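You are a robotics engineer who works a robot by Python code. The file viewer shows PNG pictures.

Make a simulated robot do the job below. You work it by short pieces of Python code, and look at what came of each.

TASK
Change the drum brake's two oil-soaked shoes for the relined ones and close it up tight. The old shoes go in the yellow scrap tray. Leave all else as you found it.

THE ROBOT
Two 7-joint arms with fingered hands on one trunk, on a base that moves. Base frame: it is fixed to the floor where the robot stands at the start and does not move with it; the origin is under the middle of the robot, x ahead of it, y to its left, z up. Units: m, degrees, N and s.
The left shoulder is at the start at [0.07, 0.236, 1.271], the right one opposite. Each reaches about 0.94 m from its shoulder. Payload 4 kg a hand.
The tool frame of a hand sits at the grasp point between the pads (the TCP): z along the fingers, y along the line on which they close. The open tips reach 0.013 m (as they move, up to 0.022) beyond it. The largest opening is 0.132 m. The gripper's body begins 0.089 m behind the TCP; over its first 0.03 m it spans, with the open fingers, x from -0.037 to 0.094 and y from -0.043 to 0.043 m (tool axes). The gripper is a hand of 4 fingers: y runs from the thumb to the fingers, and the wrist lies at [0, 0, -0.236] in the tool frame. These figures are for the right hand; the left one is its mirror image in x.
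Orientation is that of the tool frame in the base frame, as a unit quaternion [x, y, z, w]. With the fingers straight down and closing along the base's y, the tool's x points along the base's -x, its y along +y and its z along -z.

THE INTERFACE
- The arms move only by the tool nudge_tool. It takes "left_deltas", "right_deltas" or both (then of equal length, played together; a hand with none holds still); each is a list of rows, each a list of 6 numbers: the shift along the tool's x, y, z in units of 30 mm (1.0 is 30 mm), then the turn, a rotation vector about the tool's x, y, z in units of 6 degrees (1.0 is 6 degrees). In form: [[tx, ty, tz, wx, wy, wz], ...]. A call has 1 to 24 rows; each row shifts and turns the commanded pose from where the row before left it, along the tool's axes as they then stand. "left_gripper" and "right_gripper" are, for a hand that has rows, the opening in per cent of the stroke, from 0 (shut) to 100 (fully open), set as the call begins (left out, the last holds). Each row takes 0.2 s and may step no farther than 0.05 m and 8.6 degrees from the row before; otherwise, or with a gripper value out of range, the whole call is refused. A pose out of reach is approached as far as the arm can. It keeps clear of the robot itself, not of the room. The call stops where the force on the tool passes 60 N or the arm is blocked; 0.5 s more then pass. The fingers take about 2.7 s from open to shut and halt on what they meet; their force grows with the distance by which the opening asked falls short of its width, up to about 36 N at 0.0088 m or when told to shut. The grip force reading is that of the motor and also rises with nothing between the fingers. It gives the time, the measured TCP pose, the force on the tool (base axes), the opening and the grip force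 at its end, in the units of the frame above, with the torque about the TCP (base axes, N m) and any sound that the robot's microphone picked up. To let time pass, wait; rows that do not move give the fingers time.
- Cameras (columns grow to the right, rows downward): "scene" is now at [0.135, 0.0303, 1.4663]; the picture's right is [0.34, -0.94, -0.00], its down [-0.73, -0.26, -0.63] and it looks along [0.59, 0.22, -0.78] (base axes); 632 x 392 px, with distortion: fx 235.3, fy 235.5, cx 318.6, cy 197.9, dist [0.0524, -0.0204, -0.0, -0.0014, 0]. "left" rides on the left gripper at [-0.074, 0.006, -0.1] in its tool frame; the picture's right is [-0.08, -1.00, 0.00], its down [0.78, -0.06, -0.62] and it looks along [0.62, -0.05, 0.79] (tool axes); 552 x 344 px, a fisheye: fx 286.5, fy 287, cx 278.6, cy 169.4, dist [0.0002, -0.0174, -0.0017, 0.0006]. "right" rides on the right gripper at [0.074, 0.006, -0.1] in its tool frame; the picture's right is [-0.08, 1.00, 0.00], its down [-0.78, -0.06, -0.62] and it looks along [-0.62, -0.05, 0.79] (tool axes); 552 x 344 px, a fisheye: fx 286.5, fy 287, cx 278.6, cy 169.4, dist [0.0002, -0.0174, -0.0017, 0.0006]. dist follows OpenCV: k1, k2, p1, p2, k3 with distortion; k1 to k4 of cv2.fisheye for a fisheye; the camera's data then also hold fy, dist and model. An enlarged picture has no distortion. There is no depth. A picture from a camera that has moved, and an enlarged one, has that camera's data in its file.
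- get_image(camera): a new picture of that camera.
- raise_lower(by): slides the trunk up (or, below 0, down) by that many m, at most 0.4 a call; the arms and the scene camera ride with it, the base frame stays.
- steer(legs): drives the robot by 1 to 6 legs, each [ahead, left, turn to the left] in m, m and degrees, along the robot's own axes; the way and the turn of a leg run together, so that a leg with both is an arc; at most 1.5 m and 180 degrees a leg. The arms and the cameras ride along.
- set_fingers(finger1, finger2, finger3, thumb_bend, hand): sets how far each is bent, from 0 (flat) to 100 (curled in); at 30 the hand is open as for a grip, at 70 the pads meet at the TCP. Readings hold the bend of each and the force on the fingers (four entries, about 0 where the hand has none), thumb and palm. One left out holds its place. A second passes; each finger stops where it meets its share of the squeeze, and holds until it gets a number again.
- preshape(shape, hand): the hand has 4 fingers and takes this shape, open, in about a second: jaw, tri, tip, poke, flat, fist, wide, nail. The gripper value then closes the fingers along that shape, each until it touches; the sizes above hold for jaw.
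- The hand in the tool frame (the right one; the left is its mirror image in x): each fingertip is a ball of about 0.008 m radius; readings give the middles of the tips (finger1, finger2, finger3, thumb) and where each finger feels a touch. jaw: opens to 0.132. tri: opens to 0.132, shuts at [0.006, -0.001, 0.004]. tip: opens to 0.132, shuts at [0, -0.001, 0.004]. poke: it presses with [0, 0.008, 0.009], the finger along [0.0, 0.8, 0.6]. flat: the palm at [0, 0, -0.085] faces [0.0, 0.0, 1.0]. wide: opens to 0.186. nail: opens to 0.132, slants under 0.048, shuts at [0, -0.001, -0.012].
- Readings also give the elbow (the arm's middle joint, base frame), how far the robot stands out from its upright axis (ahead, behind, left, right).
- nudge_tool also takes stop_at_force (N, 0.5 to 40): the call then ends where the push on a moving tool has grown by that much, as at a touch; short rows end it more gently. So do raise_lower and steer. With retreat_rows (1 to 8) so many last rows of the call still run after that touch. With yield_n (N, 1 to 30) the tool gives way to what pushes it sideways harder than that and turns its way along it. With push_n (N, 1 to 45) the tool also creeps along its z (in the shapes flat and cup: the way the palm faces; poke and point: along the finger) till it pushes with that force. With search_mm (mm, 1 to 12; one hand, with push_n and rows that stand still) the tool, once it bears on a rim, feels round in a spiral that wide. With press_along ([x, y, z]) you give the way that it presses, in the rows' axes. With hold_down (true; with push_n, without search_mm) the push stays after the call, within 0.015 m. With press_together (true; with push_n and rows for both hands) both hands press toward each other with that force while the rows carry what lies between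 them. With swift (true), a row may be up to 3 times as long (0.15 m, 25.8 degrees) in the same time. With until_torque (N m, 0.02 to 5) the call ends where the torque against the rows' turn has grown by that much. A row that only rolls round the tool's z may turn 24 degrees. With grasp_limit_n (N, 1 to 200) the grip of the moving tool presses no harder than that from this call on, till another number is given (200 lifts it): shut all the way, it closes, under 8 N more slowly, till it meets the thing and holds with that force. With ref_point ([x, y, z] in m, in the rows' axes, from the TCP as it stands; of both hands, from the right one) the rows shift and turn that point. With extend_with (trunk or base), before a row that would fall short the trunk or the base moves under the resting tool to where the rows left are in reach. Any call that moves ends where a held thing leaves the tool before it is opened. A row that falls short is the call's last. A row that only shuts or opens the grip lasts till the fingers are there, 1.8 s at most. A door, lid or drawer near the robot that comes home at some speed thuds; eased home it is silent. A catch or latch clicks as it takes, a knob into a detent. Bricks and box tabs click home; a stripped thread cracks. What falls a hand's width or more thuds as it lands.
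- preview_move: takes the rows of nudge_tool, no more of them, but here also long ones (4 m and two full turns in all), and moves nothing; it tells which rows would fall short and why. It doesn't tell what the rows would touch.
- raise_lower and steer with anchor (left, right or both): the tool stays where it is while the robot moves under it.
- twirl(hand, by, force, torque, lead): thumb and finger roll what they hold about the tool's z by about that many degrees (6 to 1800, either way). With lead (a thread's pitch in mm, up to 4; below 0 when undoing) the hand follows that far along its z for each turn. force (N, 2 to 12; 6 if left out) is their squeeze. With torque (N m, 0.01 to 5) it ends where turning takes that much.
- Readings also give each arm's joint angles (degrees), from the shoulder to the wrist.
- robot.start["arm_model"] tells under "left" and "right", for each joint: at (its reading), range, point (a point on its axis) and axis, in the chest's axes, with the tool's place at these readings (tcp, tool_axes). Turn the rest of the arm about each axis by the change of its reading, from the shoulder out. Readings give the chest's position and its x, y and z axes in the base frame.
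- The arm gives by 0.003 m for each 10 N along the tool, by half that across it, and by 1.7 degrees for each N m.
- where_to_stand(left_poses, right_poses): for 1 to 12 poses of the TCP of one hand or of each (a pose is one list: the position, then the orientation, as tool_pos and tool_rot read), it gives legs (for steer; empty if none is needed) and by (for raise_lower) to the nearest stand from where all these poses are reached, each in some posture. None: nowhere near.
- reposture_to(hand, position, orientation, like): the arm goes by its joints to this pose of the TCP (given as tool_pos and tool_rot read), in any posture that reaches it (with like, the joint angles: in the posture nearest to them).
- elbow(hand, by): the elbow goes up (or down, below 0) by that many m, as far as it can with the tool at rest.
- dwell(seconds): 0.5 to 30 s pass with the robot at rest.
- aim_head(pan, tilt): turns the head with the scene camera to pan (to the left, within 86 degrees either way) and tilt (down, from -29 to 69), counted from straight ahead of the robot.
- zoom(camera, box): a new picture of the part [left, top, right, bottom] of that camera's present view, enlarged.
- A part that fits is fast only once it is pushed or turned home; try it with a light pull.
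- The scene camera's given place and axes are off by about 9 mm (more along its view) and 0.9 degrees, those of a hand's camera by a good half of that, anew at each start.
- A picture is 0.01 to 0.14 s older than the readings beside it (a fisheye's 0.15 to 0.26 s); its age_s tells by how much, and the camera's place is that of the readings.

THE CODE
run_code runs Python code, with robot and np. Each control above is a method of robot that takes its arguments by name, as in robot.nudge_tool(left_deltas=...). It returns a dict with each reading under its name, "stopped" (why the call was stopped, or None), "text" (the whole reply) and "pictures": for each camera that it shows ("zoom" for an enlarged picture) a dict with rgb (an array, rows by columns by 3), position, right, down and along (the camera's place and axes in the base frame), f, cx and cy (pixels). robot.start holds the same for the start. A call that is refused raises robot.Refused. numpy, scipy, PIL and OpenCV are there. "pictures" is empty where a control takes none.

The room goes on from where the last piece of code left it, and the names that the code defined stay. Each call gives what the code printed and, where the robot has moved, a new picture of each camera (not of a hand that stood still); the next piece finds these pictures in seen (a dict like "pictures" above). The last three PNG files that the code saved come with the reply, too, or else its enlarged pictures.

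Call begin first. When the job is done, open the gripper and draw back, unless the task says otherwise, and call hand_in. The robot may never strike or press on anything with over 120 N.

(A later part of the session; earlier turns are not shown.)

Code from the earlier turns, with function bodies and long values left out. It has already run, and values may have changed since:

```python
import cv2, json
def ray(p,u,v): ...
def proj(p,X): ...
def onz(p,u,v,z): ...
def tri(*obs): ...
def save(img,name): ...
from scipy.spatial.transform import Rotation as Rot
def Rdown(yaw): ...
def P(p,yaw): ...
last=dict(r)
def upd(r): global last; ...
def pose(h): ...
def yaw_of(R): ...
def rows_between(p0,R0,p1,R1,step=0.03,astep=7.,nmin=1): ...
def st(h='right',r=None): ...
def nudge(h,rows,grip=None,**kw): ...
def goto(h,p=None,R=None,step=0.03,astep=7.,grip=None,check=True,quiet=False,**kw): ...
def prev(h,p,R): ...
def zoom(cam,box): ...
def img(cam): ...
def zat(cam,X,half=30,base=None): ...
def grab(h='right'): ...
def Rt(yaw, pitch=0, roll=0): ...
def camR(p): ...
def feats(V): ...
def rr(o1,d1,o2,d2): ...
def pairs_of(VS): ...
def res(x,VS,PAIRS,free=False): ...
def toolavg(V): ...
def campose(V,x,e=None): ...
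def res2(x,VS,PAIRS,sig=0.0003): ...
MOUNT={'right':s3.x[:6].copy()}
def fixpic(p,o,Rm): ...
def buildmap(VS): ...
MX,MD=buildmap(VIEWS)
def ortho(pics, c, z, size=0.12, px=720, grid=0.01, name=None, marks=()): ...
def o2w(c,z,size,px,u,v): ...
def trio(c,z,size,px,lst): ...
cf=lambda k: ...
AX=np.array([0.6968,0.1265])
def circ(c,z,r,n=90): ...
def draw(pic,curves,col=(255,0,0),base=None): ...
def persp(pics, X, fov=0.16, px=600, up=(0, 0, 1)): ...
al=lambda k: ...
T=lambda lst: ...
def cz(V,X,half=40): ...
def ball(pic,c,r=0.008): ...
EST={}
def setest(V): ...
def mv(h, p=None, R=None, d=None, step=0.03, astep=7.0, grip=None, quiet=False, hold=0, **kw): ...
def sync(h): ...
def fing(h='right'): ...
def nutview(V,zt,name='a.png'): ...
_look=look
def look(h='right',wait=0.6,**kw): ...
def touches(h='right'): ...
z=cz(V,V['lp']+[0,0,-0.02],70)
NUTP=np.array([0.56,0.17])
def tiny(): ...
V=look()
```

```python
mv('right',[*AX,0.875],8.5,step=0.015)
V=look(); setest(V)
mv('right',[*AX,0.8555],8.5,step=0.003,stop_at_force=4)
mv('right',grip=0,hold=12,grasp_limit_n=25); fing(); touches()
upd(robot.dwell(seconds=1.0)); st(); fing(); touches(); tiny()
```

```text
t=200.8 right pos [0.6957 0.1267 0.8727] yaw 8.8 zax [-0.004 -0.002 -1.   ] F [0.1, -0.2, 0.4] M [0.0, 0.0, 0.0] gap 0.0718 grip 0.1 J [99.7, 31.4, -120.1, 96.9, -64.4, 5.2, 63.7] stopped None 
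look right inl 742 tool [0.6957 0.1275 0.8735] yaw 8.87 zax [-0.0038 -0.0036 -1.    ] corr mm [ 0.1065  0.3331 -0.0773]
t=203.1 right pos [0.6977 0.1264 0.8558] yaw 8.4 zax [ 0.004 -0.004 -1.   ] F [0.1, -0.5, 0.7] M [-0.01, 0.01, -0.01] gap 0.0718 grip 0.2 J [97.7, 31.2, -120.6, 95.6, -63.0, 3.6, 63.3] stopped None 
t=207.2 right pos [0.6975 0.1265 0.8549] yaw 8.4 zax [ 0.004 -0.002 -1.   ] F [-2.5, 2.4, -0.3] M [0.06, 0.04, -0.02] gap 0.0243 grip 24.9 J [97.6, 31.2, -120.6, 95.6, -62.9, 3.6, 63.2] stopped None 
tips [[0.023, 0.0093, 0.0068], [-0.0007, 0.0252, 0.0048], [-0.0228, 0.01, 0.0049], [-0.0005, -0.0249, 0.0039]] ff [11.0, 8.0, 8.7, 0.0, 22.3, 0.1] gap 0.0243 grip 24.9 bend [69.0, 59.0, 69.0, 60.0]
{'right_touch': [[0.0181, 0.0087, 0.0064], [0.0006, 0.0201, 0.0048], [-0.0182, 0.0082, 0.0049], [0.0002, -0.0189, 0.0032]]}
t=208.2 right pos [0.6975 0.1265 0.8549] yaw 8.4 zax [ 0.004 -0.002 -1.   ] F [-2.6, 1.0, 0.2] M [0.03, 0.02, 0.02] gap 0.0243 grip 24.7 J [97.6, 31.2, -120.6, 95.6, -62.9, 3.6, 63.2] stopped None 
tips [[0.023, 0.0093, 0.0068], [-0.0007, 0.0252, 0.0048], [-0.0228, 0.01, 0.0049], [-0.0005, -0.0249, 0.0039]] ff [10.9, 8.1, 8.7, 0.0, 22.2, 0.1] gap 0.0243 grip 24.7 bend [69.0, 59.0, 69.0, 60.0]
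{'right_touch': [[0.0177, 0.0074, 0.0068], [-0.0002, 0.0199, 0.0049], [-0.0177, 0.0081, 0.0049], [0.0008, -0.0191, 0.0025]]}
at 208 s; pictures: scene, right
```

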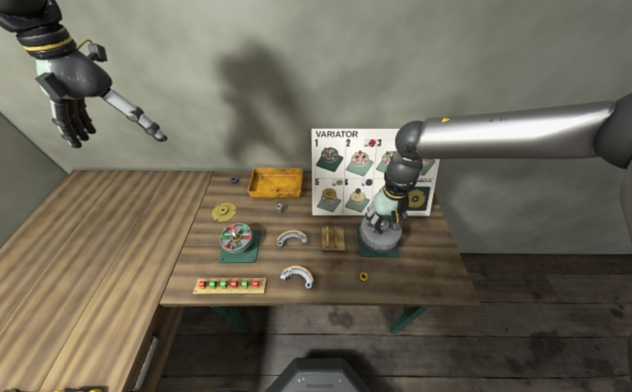

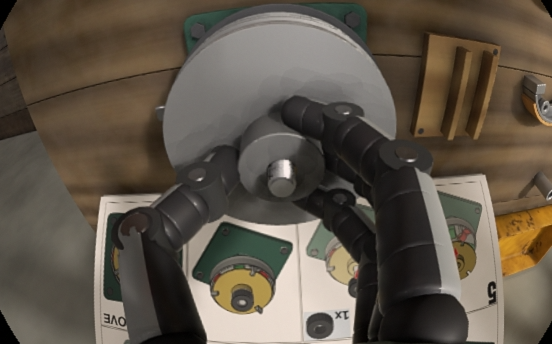

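```python
mv('right',d=[-0.0005,0.0003,0])
for k in range(4):
    r=mv('right',d=[0,0,0.004],step=0.002,hold=2,stop_at_force=15)
    if r['stopped'] or abs(r['right_wrist_force'][2])>12: break
fing(); tiny()
```

```text
t=208.9 right pos [0.6975 0.1267 0.8549] yaw 8.4 zax [ 0.004 -0.004 -1.   ] F [-1.2, 0.5, 0.9] M [0.01, 0.03, 0.02] gap 0.0243 grip 17.1 J [97.6, 31.2, -120.5, 95.6, -62.9, 3.6, 63.3] stopped None 
t=210.2 right pos [0.6975 0.1259 0.8587] yaw 8.4 zax [ 0.004 -0.004 -1.   ] F [-0.3, 1.3, -3.7] M [0.02, 0.01, 0.01] gap 0.0238 grip 25.2 J [97.9, 31.3, -120.4, 96.0, -63.3, 3.7, 63.5] stopped None 
t=211.4 right pos [0.6965 0.1261 0.8644] yaw 8.4 zax [ 0.004 -0.004 -1.   ] F [0.1, -0.3, -3.4] M [0.0, -0.02, -0.01] gap 0.0239 grip 25.6 J [98.4, 31.5, -120.1, 96.5, -63.7, 3.8, 63.7] stopped None 
t=212.6 right pos [0.6968 0.1254 0.8665] yaw 8.4 zax [ 0.004 -0.004 -1.   ] F [0.5, 0.1, -4.1] M [-0.01, 0.02, 0.0] gap 0.0239 grip 25.2 J [98.7, 31.6, -119.9, 96.7, -64.0, 4.0, 63.8] stopped None 
t=213.8 right pos [0.6983 0.1275 0.8707] yaw 8.4 zax [ 0.004 -0.004 -1.   ] F [0.6, -0.1, -4.3] M [-0.02, 0.0, 0.01] gap 0.0239 grip 25.1 J [99.1, 31.7, -119.7, 96.9, -64.5, 4.3, 63.9] stopped None 
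tips [[0.0231, 0.0093, 0.0061], [0.0, 0.0253, 0.0042], [-0.0228, 0.01, 0.0049], [-0.0005, -0.026, 0.0035]] ff [10.8, 8.4, 9.5, 0.0, 22.4, 0.0] gap 0.0239 grip 25.1 bend [69.0, 60.0, 69.0, 60.0]
at 214 s; pictures: scene, right
```

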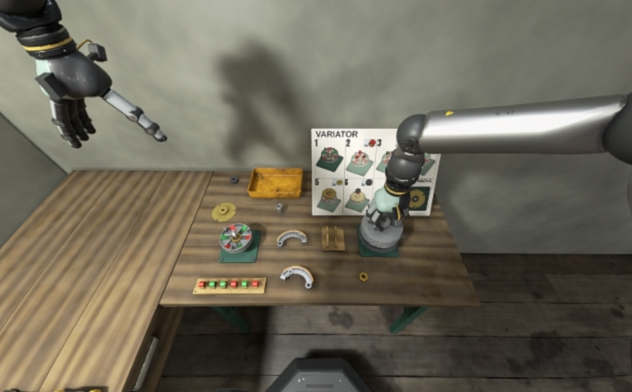

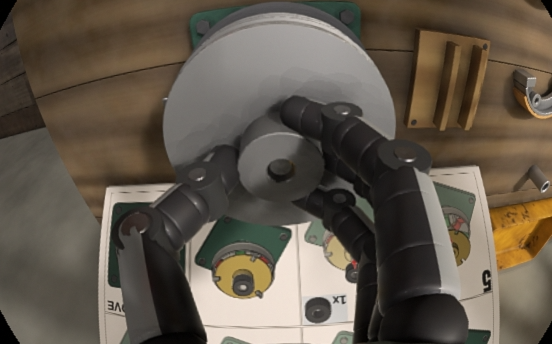

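```python
r=mv('right',d=[0,0,0.085],step=0.005,stop_at_force=6); fing()
zz=zoom('scene',[340,190,420,270]); save(zz['rgb'],'a.png')
prev('right',[0.61,-0.045,0.956],8.5)
prev('right',[0.61,-0.045,0.815],8.5)
print(onz(seen['scene'],479,304,0.757),onz(seen['scene'],443,215,0.757),onz(seen['scene'],161,304,0.757))
```

```text
t=217.6 right pos [0.6971 0.1253 0.9549] yaw 8.4 zax [ 0.004 -0.004 -1.   ] F [-0.1, 0.6, -3.9] M [0.0, 0.01, -0.03] gap 0.0239 grip 24.4 J [108.8, 33.5, -116.9, 101.4, -71.0, 11.6, 65.9] stopped None 
tips [[0.0231, 0.0093, 0.0061], [0.0, 0.0253, 0.0042], [-0.0228, 0.01, 0.0049], [-0.0005, -0.026, 0.0035]] ff [11.2, 9.0, 10.2, 0.0, 22.7, 0.0] gap 0.0239 grip 24.4 bend [69.0, 60.0, 69.0, 60.0]
every row is in reach
right fingertips at the last pose, as now bent (base frame): [[0.585, -0.04, 0.95], [0.606, -0.02, 0.951], [0.631, -0.032, 0.951], [0.613, -0.071, 0.953]]
every row is in reach
right fingertips at the last pose, as now bent (base frame): [[0.585, -0.039, 0.809], [0.606, -0.02, 0.81], [0.631, -0.031, 0.81], [0.613, -0.07, 0.812]]
[ 0.5123 -0.1587  0.757 ] [ 0.8037 -0.1162  0.757 ] [0.3918 0.7136 0.757 ]
at 218 s; pictures: scene, right, a.png
```

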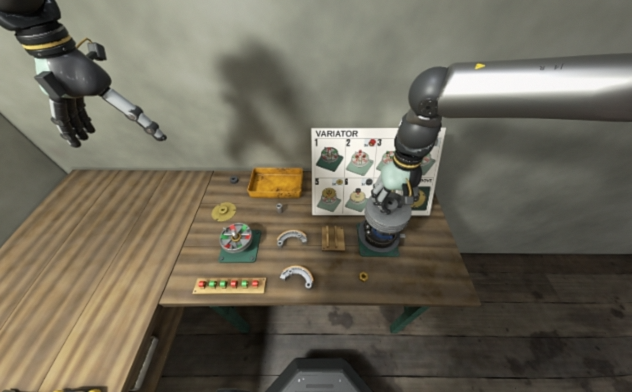

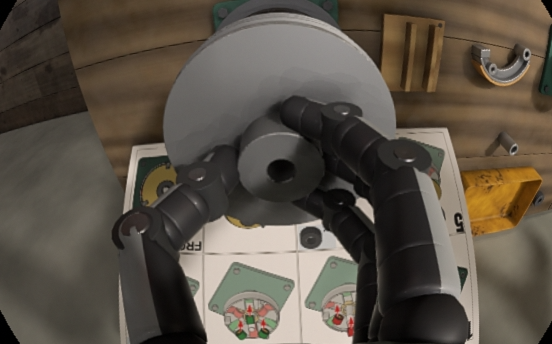

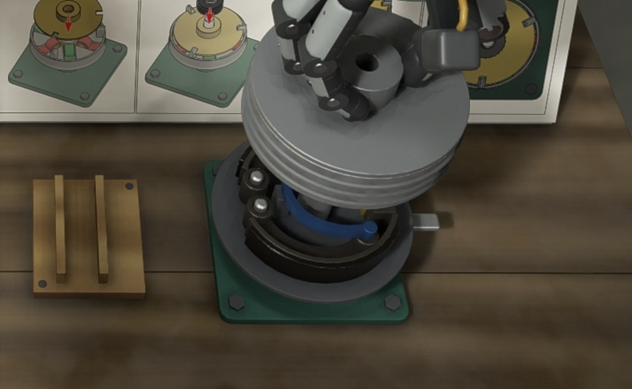

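```python
DRP=np.array([0.61,-0.045])
mv('right',[*DRP,0.956],8.5,step=0.015)
mv('right',[*DRP,0.835],8.5,step=0.012)
r=mv('right',[*DRP,0.805],8.5,step=0.0015,stop_at_force=4); fing()
upd(robot.dwell(seconds=0.6)); st(); tiny()
```

```text
t=220.7 right pos [ 0.6116 -0.0476  0.9556] yaw 8.3 zax [ 0.002  0.002 -1.   ] F [0.1, -0.2, -3.5] M [0.01, 0.03, 0.03] gap 0.0239 grip 25.0 J [116.6, 65.8, -123.1, 121.8, -77.0, 4.2, 53.1] stopped None 
t=223.5 right pos [ 0.6098 -0.0466  0.8341] yaw 8.3 zax [ 0.004  0.002 -1.   ] F [1.0, -0.3, -4.4] M [0.02, 0.05, -0.04] gap 0.0239 grip 25.1 J [97.5, 63.0, -123.7, 114.1, -63.6, -7.8, 48.0] stopped None 
t=227.6 right pos [ 0.6104 -0.0463  0.8126] yaw 8.3 zax [ 0.002  0.002 -1.   ] F [-0.7, 0.0, -3.8] M [0.03, 0.02, -0.01] gap 0.0238 grip 25.1 J [94.3, 61.7, -124.0, 111.9, -60.8, -9.1, 46.9] stopped stopped in row 18 (right hand): the force on the tool changed by as much as was asked; the commanded pose now lies on the row's line, as far along as the tool got 
tips [[0.0231, 0.0093, 0.0061], [-0.0001, 0.0247, 0.0039], [-0.0228, 0.01, 0.0049], [-0.0005, -0.026, 0.0035]] ff [11.6, 9.2, 10.9, 0.0, 23.3, 0.0] gap 0.0238 grip 25.1 bend [69.0, 60.0, 69.0, 60.0]
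t=228.2 right pos [ 0.6104 -0.0463  0.8126] yaw 8.3 zax [ 0.002  0.002 -1.   ] F [0.4, 0.2, -2.7] M [0.03, 0.04, -0.01] gap 0.0238 grip 25.7 J [94.3, 61.7, -124.0, 111.9, -60.8, -9.1, 46.8] stopped None
at 228 s; pictures: scene, right
```

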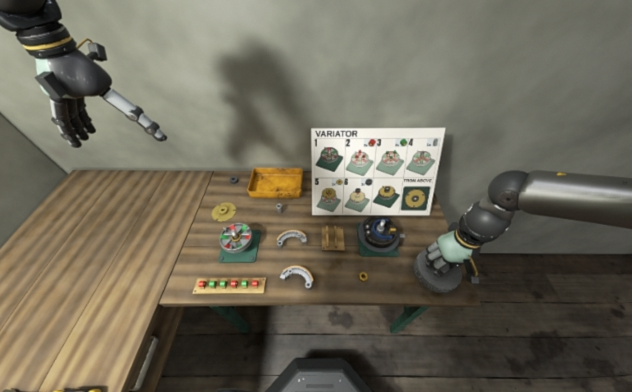

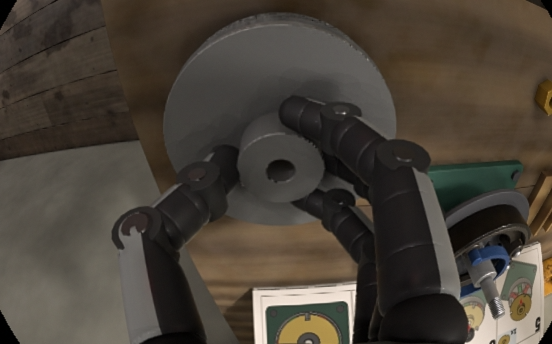

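```python
mv('right',d=[0,0,-0.001],hold=2)
mv('right',grip=60,hold=8); fing()
mv('right',d=[0,0,0.05],step=0.01)
mv('right',[*DRP,0.94],8.5,grip=100)
mv('right',[0.675,0.125,0.93],Rt(8.5,20))
BR=[]
def survey(X,half=(45,),h='right'):
    V=look(h); setest(V); u,v=proj(V['cf'],X)
    for du,dv in [(-1,-1),(1,-1),(-1,1),(1,1)]:
        cu=min(max(u+du*45,48),552-48); cv=min(max(v+dv*45,48),344-48)
        V['all'].append(fixpic(zoom(h,[cu-48,cv-48,cu+48,cv+48]),V['o'],V['Rm']))
    return V
V=survey([*AX,0.83]); BR.append(V)
ortho(V['all'],AX,0.828,0.16,900,0.01,name='a.png');
```

```text
t=228.8 right pos [ 0.6104 -0.0463  0.8125] yaw 8.3 zax [ 0.002  0.002 -1.   ] F [0.6, 0.0, -1.2] M [0.04, 0.05, 0.03] gap 0.0238 grip 25.3 J [94.3, 61.7, -124.0, 111.8, -60.7, -9.1, 46.8] stopped None 
t=232.2 right pos [ 0.6109 -0.0456  0.8106] yaw 8.3 zax [ 0.004  0.002 -1.   ] F [0.4, -0.4, 0.2] M [0.02, -0.01, 0.04] gap 0.0801 grip 0.1 J [94.1, 61.7, -124.0, 111.8, -60.6, -9.3, 46.8] stopped None 
tips [[0.0227, 0.0473, 0.0053], [0.0001, 0.0478, 0.0051], [-0.0231, 0.0468, 0.0053], [-0.0002, -0.0496, 0.0023]] ff [0.0, 0.0, 0.0, 0.0, 0.0, 0.1] gap 0.0801 grip 0.1 bend [46.0, 46.0, 46.0, 45.0]
t=233.9 right pos [ 0.6106 -0.0458  0.8607] yaw 8.3 zax [ 0.004  0.002 -1.   ] F [0.9, -0.1, 0.1] M [0.01, -0.03, 0.0] gap 0.0801 grip 0.1 J [99.5, 64.4, -120.9, 116.2, -67.9, -6.2, 49.3] stopped None 
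t=235.0 right pos [ 0.6085 -0.0465  0.9384] yaw 8.3 zax [ 0.006  0.    -1.   ] F [-0.7, 0.1, 0.3] M [0.04, 0.03, -0.01] gap 0.1267 grip 0.1 J [109.1, 67.1, -117.0, 121.5, -78.1, 1.1, 52.4] stopped None 
t=236.9 right pos [0.6761 0.1259 0.9297] yaw 8.7 zax [-0.337 -0.057 -0.94 ] F [0.3, 0.2, -0.3] M [0.01, 0.01, 0.01] gap 0.1323 grip 0.1 J [106.0, 21.7, -125.9, 82.4, -74.2, 35.0, 54.4] stopped None 
look right inl 647 tool [0.6772 0.1255 0.9291] yaw 8.73 zax [-0.3343 -0.0539 -0.9409] corr mm [0.1061 0.7372 0.0855]
at 237 s; pictures: scene, right, a.png
```

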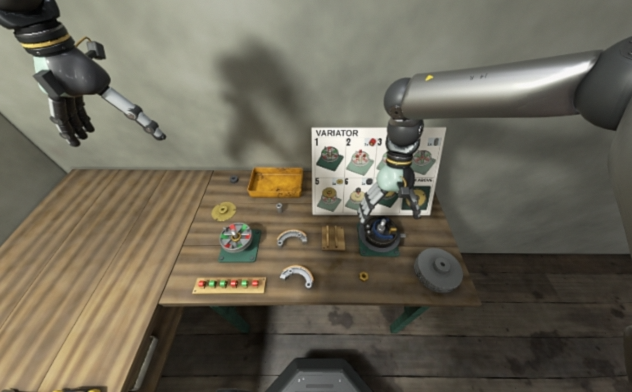

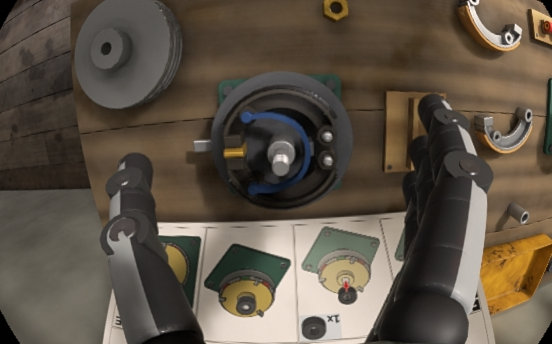

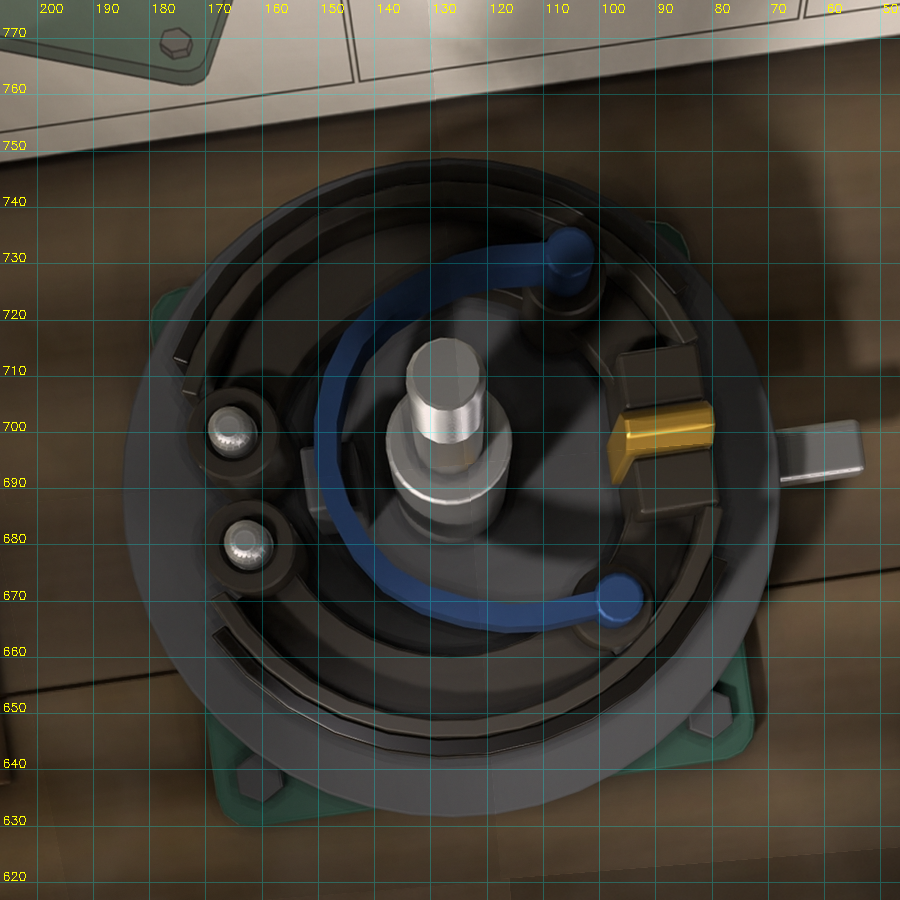

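```python
def bright(im,g=0.6): return (255*(np.asarray(im)/255.)**g).astype(np.uint8)
mv('right',[0.665,0.19,0.925],Rt(-60,0))
V=survey([*AX,0.83]); BR.append(V)
mv('right',[0.67,0.12,0.925],Rt(8.5,0))
mv('right',[0.68,0.07,0.925],Rt(80,0))
V=survey([*AX,0.83]); BR.append(V)
mv('right',[0.625,0.115,0.90],Rt(8.5,0))
V=survey([*AX,0.83]); BR.append(V)
PV=[persp(V['all'],[*AX,0.828],0.14,800) for V in BR]
for k,n in zip((1,2,3),'abc'): save(bright(PV[k]['rgb']),n+'.png')
```

```text
t=240.8 right pos [0.6613 0.1893 0.9249] yaw -60.1 zax [ 0.001  0.002 -1.   ] F [0.5, 0.8, -0.2] M [-0.02, 0.0, -0.03] gap 0.1323 grip 0.1 J [102.8, 26.6, -112.9, 103.1, -70.8, 7.2, 143.4] stopped None 
look right inl 276 tool [0.6614 0.1901 0.925 ] yaw -60.02 zax [-0.001   0.0009 -1.    ] corr mm [-0.3676  0.4071 -0.1131]
t=243.7 right pos [0.6713 0.1187 0.9249] yaw 8.7 zax [ 0.    -0.002 -1.   ] F [0.9, 0.4, -0.6] M [0.01, 0.01, 0.02] gap 0.1323 grip 0.1 J [110.7, 33.6, -124.6, 107.2, -63.4, 9.7, 70.0] stopped None 
t=246.4 right pos [0.681  0.0685 0.9241] yaw 79.9 zax [ 0.001 -0.002 -1.   ] F [0.0, 0.0, -0.9] M [-0.03, 0.0, 0.0] gap 0.1323 grip 0.0 J [110.4, 40.6, -125.1, 106.6, -65.3, 8.6, -8.9] stopped None 
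look right inl 501 tool [0.6807 0.069  0.9243] yaw 79.84 zax [ 0.0015 -0.0029 -1.    ] corr mm [ 0.0007 -0.3824  0.3866]
t=249.6 right pos [0.6252 0.1161 0.8988] yaw 8.5 zax [-0.005  0.01  -1.   ] F [-0.1, -0.4, 0.2] M [-0.01, 0.03, 0.01] gap 0.1323 grip 0.2 J [101.1, 39.6, -115.1, 114.5, -69.7, 0.6, 72.6] stopped None 
look right inl 757 tool [0.6252 0.1154 0.9002] yaw 8.57 zax [-0.0054  0.0032 -1.    ] corr mm [-0.4799 -0.0946 -0.0065]
at 250 s; pictures: scene, right, a.png, b.png, c.png
```

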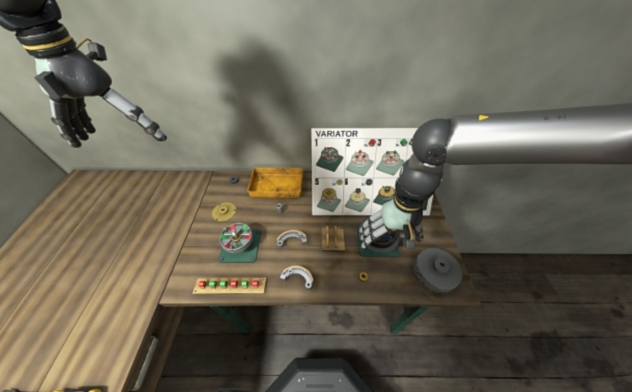

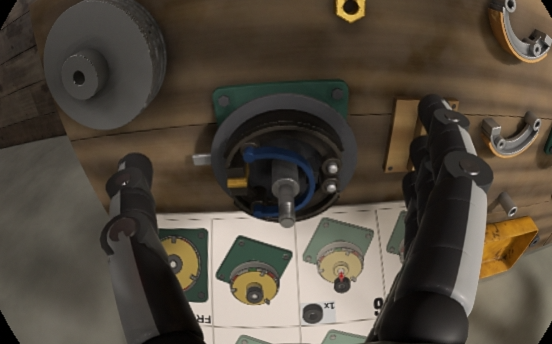

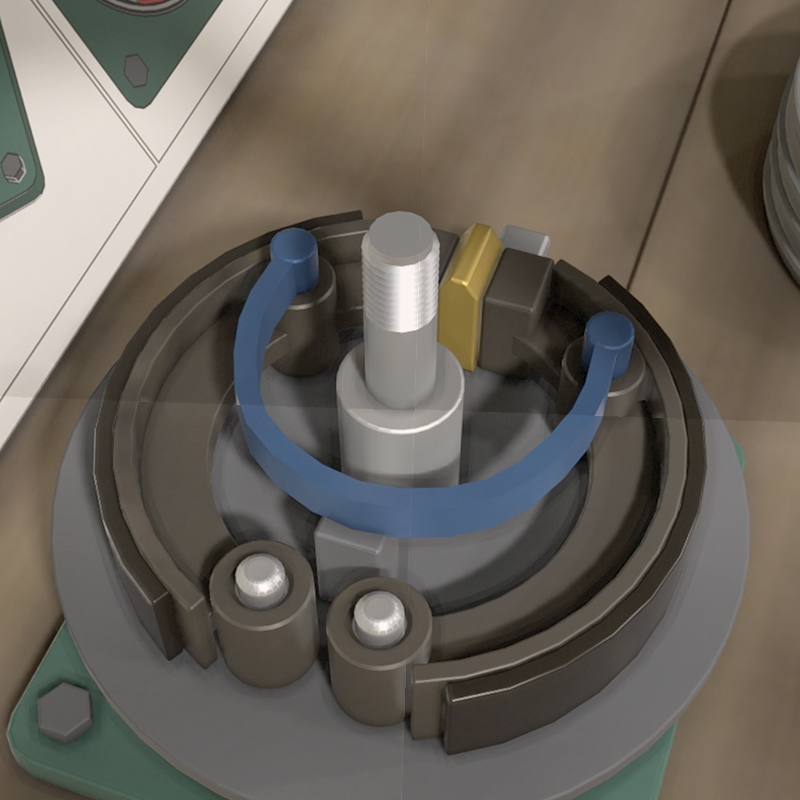

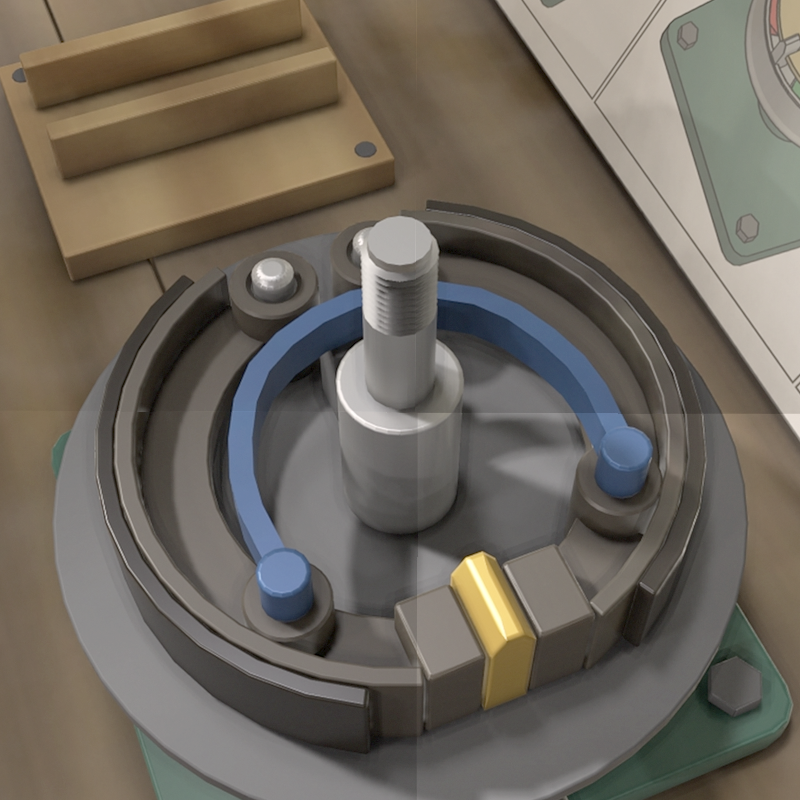

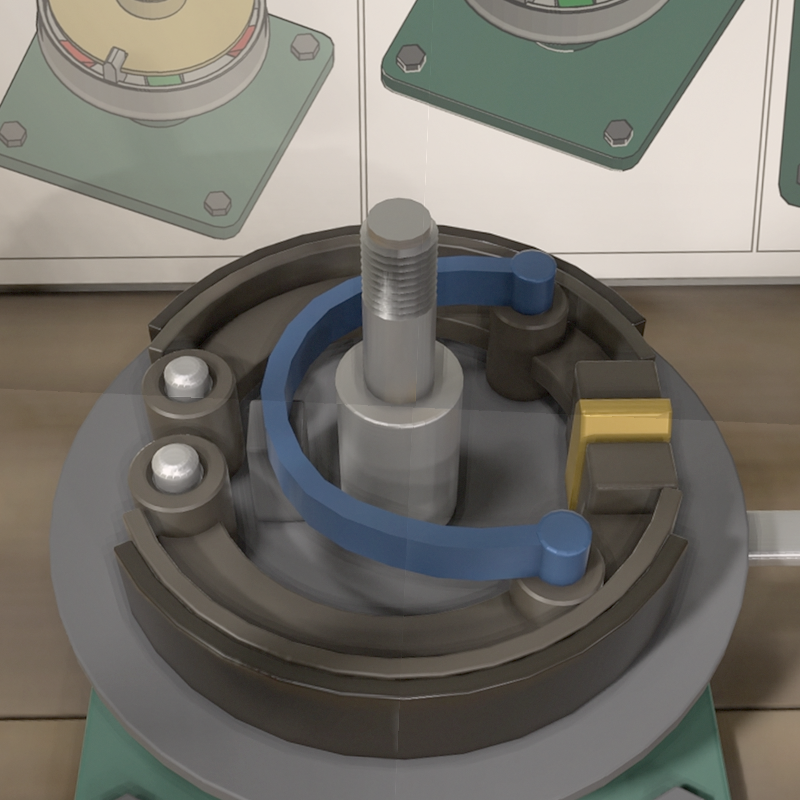

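```python
T3=lambda *l:tri(*[(PV[k],u,v) for k,u,v in l])
pts={}
pts['headFar']=T3((1,294,245),(2,626,447),(3,533,267))
pts['headNear']=T3((1,609,329),(2,283,570),(3,563,532))
pts['pinFar']=T3((1,261,568),(3,186,368))
pts['pinNear']=T3((1,379,606),(2,271,267),(3,175,457))
pts['eyeNear']=T3((1,379,620),(2,273,281),(3,178,473))
pts['eyeFar']=T3((1,262,583),(3,189,384))
pts['spindle']=T3((1,400,237),(2,400,242),(3,399,223))
pts['shoulder']=T3((1,400,384),(2,400,384),(3,399,381))
pts['liningNearTop']=T3((1,449,701),(3,116,548))
pts['liningNearBot']=T3((1,448,754),(3,128,598))
pts['blkNear']=T3((1,552,259),(2,425,679),(3,677,484))
TH=np.radians(8.4); E1=np.array([np.cos(TH),np.sin(TH)]); E2=np.array([-np.sin(TH),np.cos(TH)])
def loc(X): d=np.array(X[:2])-AX; return np.array([d@E1,d@E2,X[2]])
def wld(a,b,z): return np.r_[AX+a*E1+b*E2,z]
for k,(X,e) in pts.items(): print(k,X,'local',loc(X),e)
save(bright(np.hstack([ortho(BR[k]['all'],AX,0.8365,0.09,600,0.005) for k in (0,2)])),'a.png')
save(bright(np.vstack([np.hstack([ortho(al(k),[0.675,0.272],0.785,0.11,500,0.01) for k in ks]) for ks in ((0,3),(4,6))])),'b.png')
```

```text
headFar [0.7305 0.1055 0.831 ] local [ 0.0303 -0.0257  0.831 ] [0.0001, 0.0002, 0.0002]
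headNear [0.6701 0.0971 0.8312] local [-0.0307 -0.0252  0.8312] [0.0001, 0.0, 0.0001]
pinFar [0.7013 0.166  0.826 ] local [0.0103 0.0385 0.826 ] [0.0001, 0.0001]
pinNear [0.681  0.1633 0.8262] local [-0.0102  0.0387  0.8262] [0.0001, 0.0002, 0.0002]
eyeNear [0.681  0.1634 0.8218] local [-0.0102  0.0388  0.8218] [0.0, 0.0003, 0.0003]
eyeFar [0.7015 0.1662 0.8213] local [0.0105 0.0385 0.8213] [0.0, 0.0]
spindle [0.6968 0.1267 0.8692] local [-0.      0.0002  0.8692] [0.0001, 0.0001, 0.0001]
shoulder [0.6968 0.1266 0.8328] local [0.     0.0001 0.8328] [0.0001, 0.0001, 0.0001]
liningNearTop [0.665  0.1701 0.8204] local [-0.0251  0.0478  0.8204] [0.0, 0.0]
liningNearBot [0.6647 0.1711 0.8042] local [-0.0253  0.0488  0.8042] [0.0008, 0.0008]
blkNear [0.6888 0.0777 0.8218] local [-0.015  -0.0471  0.8218] [0.0003, 0.0005, 0.0003]
at 250 s; pictures: a.png, b.png
```

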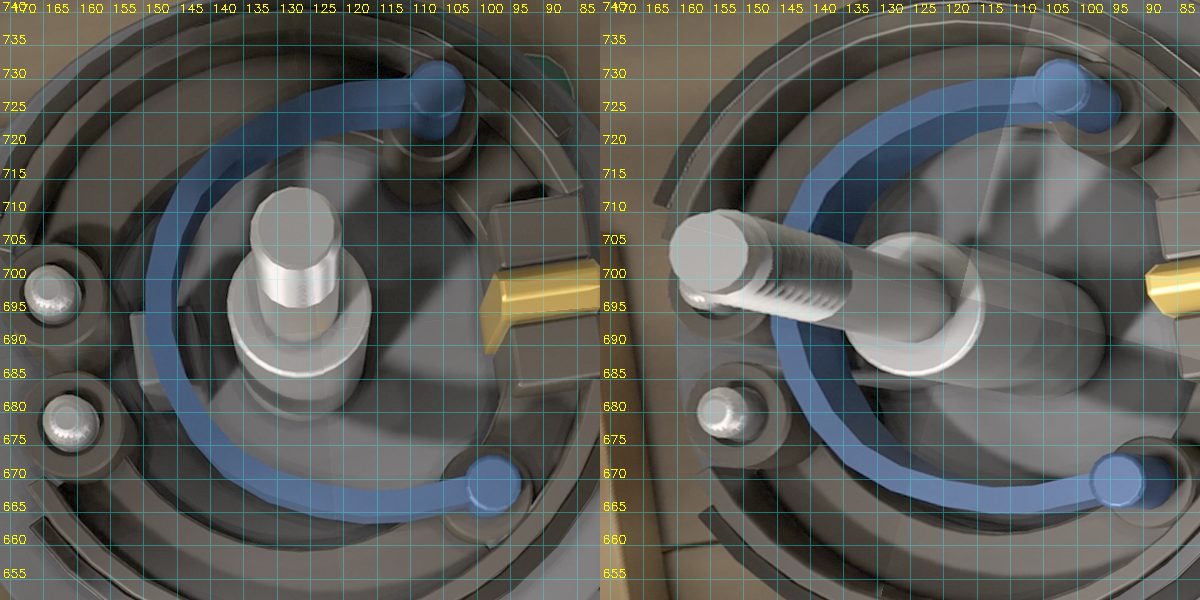

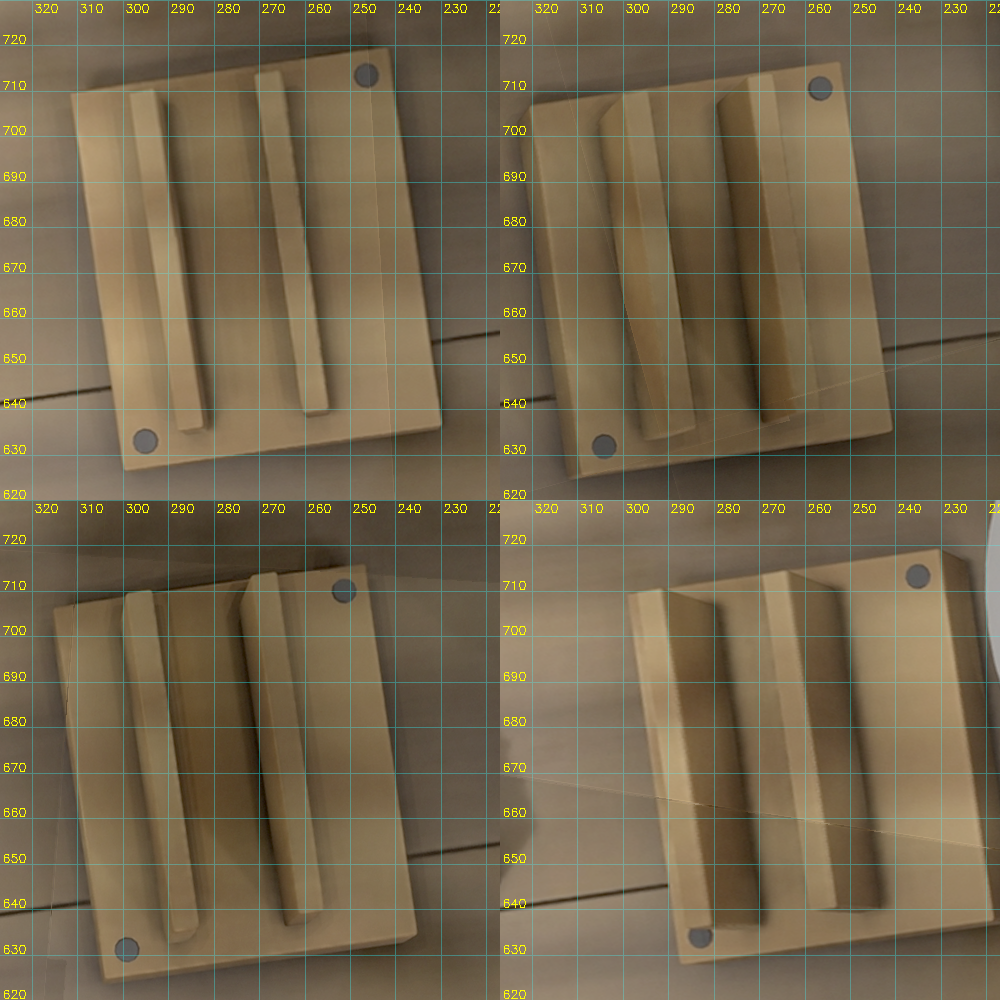

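```python
def orthoL(pics,c,z,size=0.12,px=720,grid=0.01,th=TH,org=None,marks=(),lines=()):
    # top view in a turned frame (origin org, angle th); up = +a, left = +b; c is the centre in that frame
    org=AX if org is None else np.array(org[:2])
    Rz=Rot.from_euler('z',-th).as_matrix(); q=[]
    if isinstance(pics,dict): pics=[pics]
    for p in pics:
        q.append(fixpic(p,Rz@(p['position']-np.r_[org,0]),Rz@np.stack([p['right'],p['down'],p['along']],1)))
    out=ortho(q,c,z,size,px,grid,marks=marks); s=size/px
    for L in lines:
        L=np.array(L); uv=np.c_[px/2-(L[:,1]-c[1])/s,px/2-(L[:,0]-c[0])/s]
        cv2.polylines(out,[(uv*16).astype(np.int32)],False,(0,255,0),1,cv2.LINE_AA,4)
    return out
save(bright(np.hstack([orthoL(BR[k]['all'],[0,0],0.830,0.09,600,0.005,marks=[(0.0305,-0.0255),(-0.0305,-0.0255)]) for k in (0,2)])),'a.png')
save(bright(orthoL(BR[0]['all'],[0,0],0.8216,0.12,960,0.005,marks=[(0,0,0.047),(0,0,0.054),(0.0103,0.0386,0.0085),(-0.0103,0.0386,0.0085)])),'b.png')
```

```text
at 250 s; pictures: a.png, b.png
```

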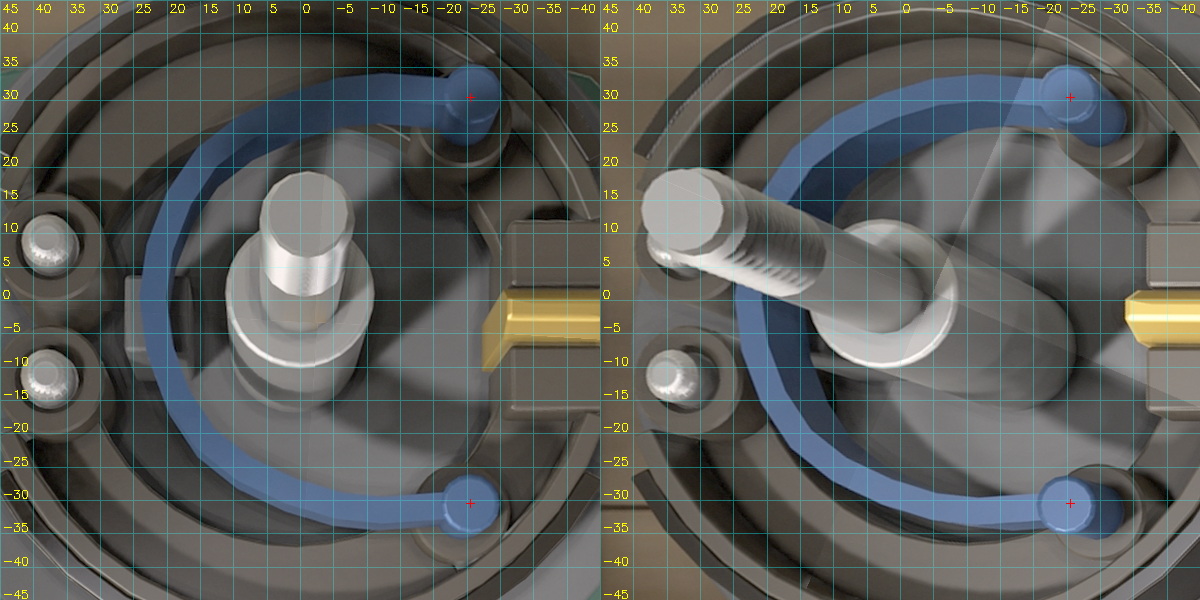

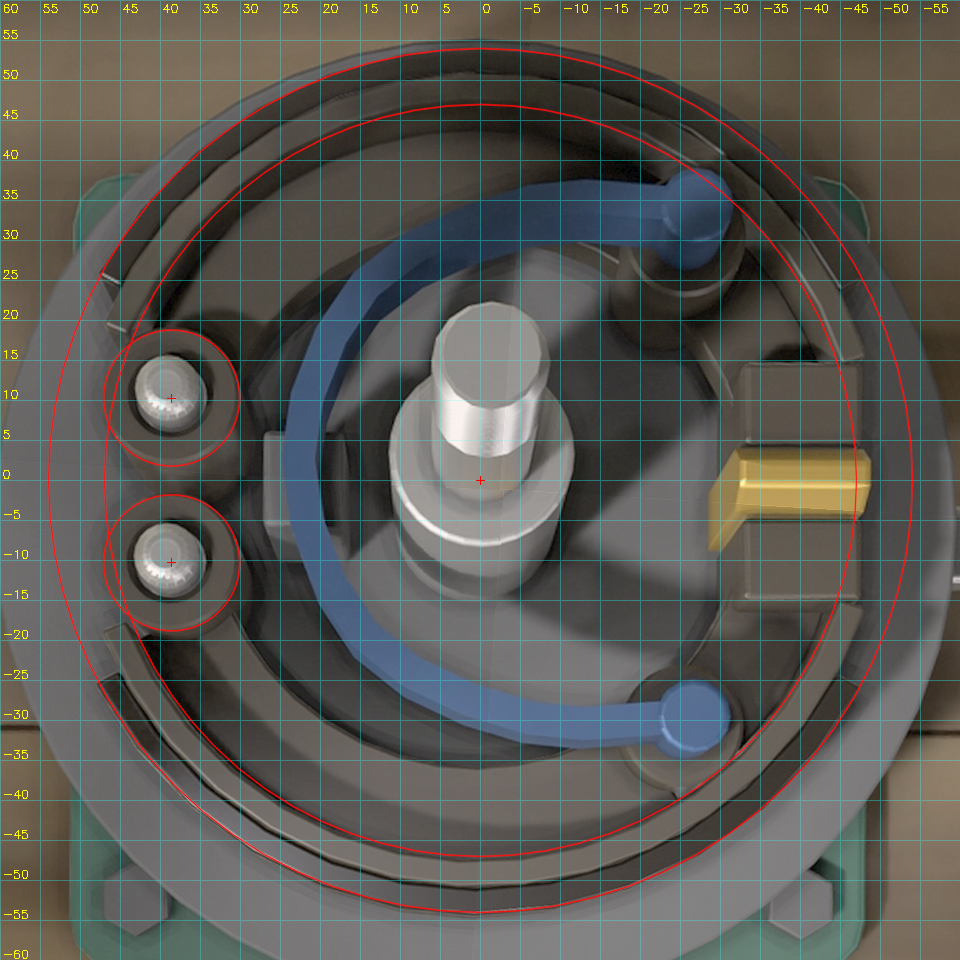

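```python
mv('right',[0.66,0.12,0.92],Rt(50,0))
upd(robot.preshape(shape='tip',hand='right'))
mv('right',wld(-0.001,-0.006,0.91),98.4,grip=56,hold=6); fing()
mv('right',wld(-0.001,-0.006,0.85),98.4,step=0.012,stop_at_force=4)
V=survey(wld(0,-0.006,0.83)); fing()
def tipsw(V=None,h='right'):
    p,R=(V['lp'],V['lR']) if V else EST[h]
    return [p+R.apply(np.array(t)+[0,0,0.0012]) for t in last[h+'_fingertips']]
print([loc(t) for t in tipsw(V)])
p=persp(V['all'],wld(0,-0.006,0.835),0.13,800); save(bright(draw(p,[ball(p,t) for t in tipsw(V)])),'a.png')
```

```text
t=251.8 right pos [0.6603 0.12   0.9216] yaw 49.9 zax [ 0.     0.004 -1.   ] F [0.3, -0.5, -0.1] M [0.02, 0.0, 0.0] gap 0.1323 grip 0.1 J [106.5, 36.0, -119.2, 108.7, -67.3, 6.5, 28.6] stopped None 
t=255.4 right pos [0.6965 0.1196 0.9109] yaw 98.0 zax [ 0.001  0.002 -1.   ] F [0.6, -0.1, -0.2] M [-0.03, 0.01, -0.02] gap 0.0756 grip 0.0 J [108.3, 31.6, -125.6, 100.8, -61.8, 10.5, -23.3] stopped None 
tips [[0.0226, 0.1031, -0.0119], [0.0002, 0.0446, 0.0048], [-0.0229, 0.1017, -0.0122], [-0.0004, -0.047, 0.0042]] ff [0.0, 0.1, 0.0, 0.1, 0.0, 0.0] gap 0.0756 grip 0.0 bend [0.0, 48.0, 1.0, 47.0]
t=258.2 right pos [0.6958 0.1221 0.8496] yaw 98.0 zax [-0.002  0.001 -1.   ] F [-0.4, -0.6, -0.4] M [0.01, -0.04, -0.02] gap 0.0756 grip 0.1 J [101.0, 29.9, -127.0, 96.6, -57.6, 6.0, -24.9] stopped None 
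look right inl 26 tool [0.6958 0.1218 0.8499] yaw 98.23 zax [ 0.      0.0019 -1.    ] corr mm [-0.4318 -0.3071  0.2167]
tips [[0.0226, 0.1031, -0.0119], [0.0002, 0.0446, 0.0048], [-0.0229, 0.1017, -0.0122], [-0.0004, -0.047, 0.0042]] ff [0.0, 0.1, 0.1, 0.1, 0.1, 0.0] gap 0.0756 grip 0.1 bend [0.0, 48.0, 1.0, 47.0]
[array([-0.1048, -0.0268,  0.8605]), array([-0.0463, -0.0046,  0.8439]), array([-0.1033,  0.0187,  0.8609]), array([ 0.0454, -0.0042,  0.8445])]
at 259 s; pictures: scene, right, a.png
```

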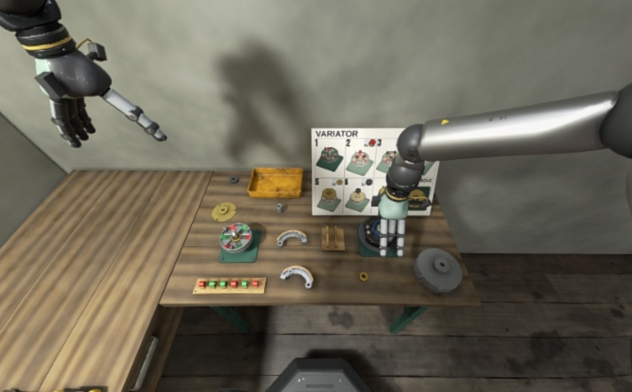

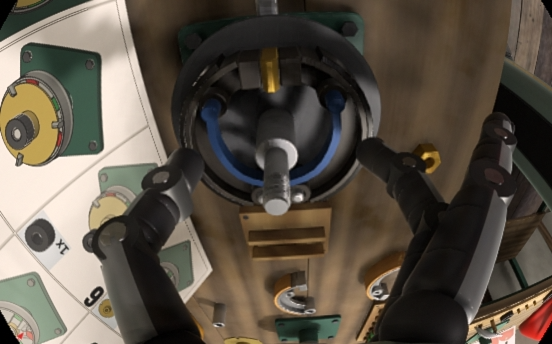

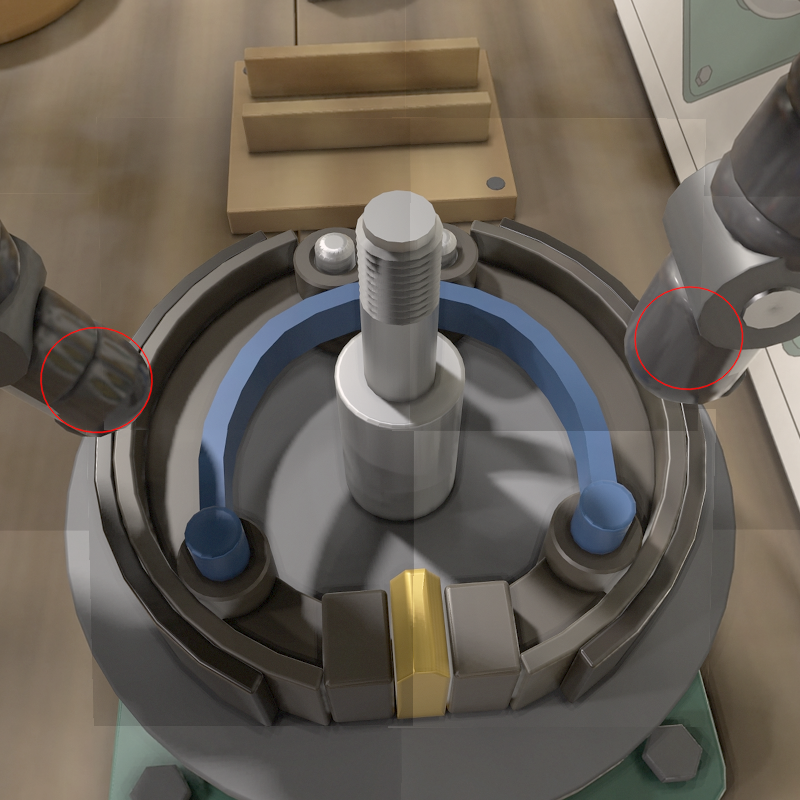

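```python
def autoboxes(h,n=5):
    V=dict(h=h,tp=pose(h)[0],tR=pose(h)[1]); o,Rm=campose(V,MOUNT[h])
    pic=fixpic(robot.start['pictures'][h],o,Rm)
    m=(MX-o)@Rm[:,2]>0.05; uv=proj(pic,MX[m])
    c=[]
    for x in (10,140,270,400):
        for y in (0,107,214):
            k=((uv[:,0]>x)&(uv[:,0]<x+135)&(uv[:,1]>y)&(uv[:,1]<y+130)).sum()
            if x==400 and y>100: k*=0.3
            c.append((k,(x,y,x+135,y+130)))
    c.sort(key=lambda t:-t[0]); return [b for k,b in c[:n]]
def look(h='right',wait=0.6,n=5,**kw):
    if wait: upd(robot.dwell(seconds=wait))
    kw.setdefault('boxes',autoboxes(h,n))
    return _look(h,**kw)
V=look(); setest(V)
mv('right',wld(-0.0006,-0.0065,0.842),98.4,grip=53.5,hold=3); fing()
r=mv('right',d=[0,0,-0.011],step=0.001,stop_at_force=2.5); fing(); touches()
V=survey(wld(0,-0.006,0.83)); print([loc(t) for t in tipsw(V)])
p=persp(V['all'],wld(0,-0.006,0.835),0.13,800); save(bright(draw(p,[ball(p,t) for t in tipsw(V)])),'a.png')
```

```text
look right inl 335 tool [0.6957 0.1212 0.8503] yaw 98.13 zax [ 0.      0.0018 -1.    ] corr mm [-0.6793 -0.8178  0.608 ]
t=260.8 right pos [0.6982 0.1201 0.842 ] yaw 98.6 zax [ 0.005  0.003 -1.   ] F [-0.6, 0.3, -0.2] M [0.0, 0.0, -0.03] gap 0.0702 grip 0.1 J [100.2, 29.9, -127.4, 96.1, -56.8, 5.0, -25.7] stopped None 
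tips [[0.0234, 0.1015, -0.011], [-0.0001, 0.0425, 0.0048], [-0.023, 0.1027, -0.0131], [-0.0003, -0.0444, 0.0035]] ff [0.0, 0.0, 0.0, 0.0, 0.0, 0.0] gap 0.0702 grip 0.1 bend [2.0, 49.0, 1.0, 49.0]
t=262.7 right pos [0.6981 0.1186 0.838 ] yaw 98.6 zax [ 0.008  0.003 -1.   ] F [0.4, 0.2, 1.7] M [0.01, 0.0, 0.02] gap 0.0702 grip 0.0 J [99.6, 29.8, -127.5, 95.6, -56.4, 4.7, -26.0] stopped stopped in row 7 (right hand): the force on the tool changed by as much as was asked; the commanded pose now lies on the row's line, as far along as the tool got 
tips [[0.0234, 0.1033, -0.0121], [-0.0001, 0.0425, 0.0048], [-0.023, 0.1027, -0.0131], [-0.0003, -0.0444, 0.0035]] ff [0.0, 0.5, 0.1, 0.0, 0.9, 0.0] gap 0.0702 grip 0.0 bend [1.0, 49.0, 1.0, 49.0]
{'right_touch': [None, [0.0047, 0.0463, 0.0133], None, [-0.0016, -0.0502, 0.0138]]}
look right inl 245 tool [0.6979 0.1187 0.8378] yaw 98.64 zax [ 0.0059  0.0023 -1.    ] corr mm [-1.0158 -0.3664 -0.5077]
[array([-0.1033, -0.0317,  0.848 ]), array([-0.0425, -0.008 ,  0.8316]), array([-0.1029,  0.0147,  0.8491]), array([ 0.0444, -0.0074,  0.8334])]
at 263 s; pictures: scene, right, a.png
```

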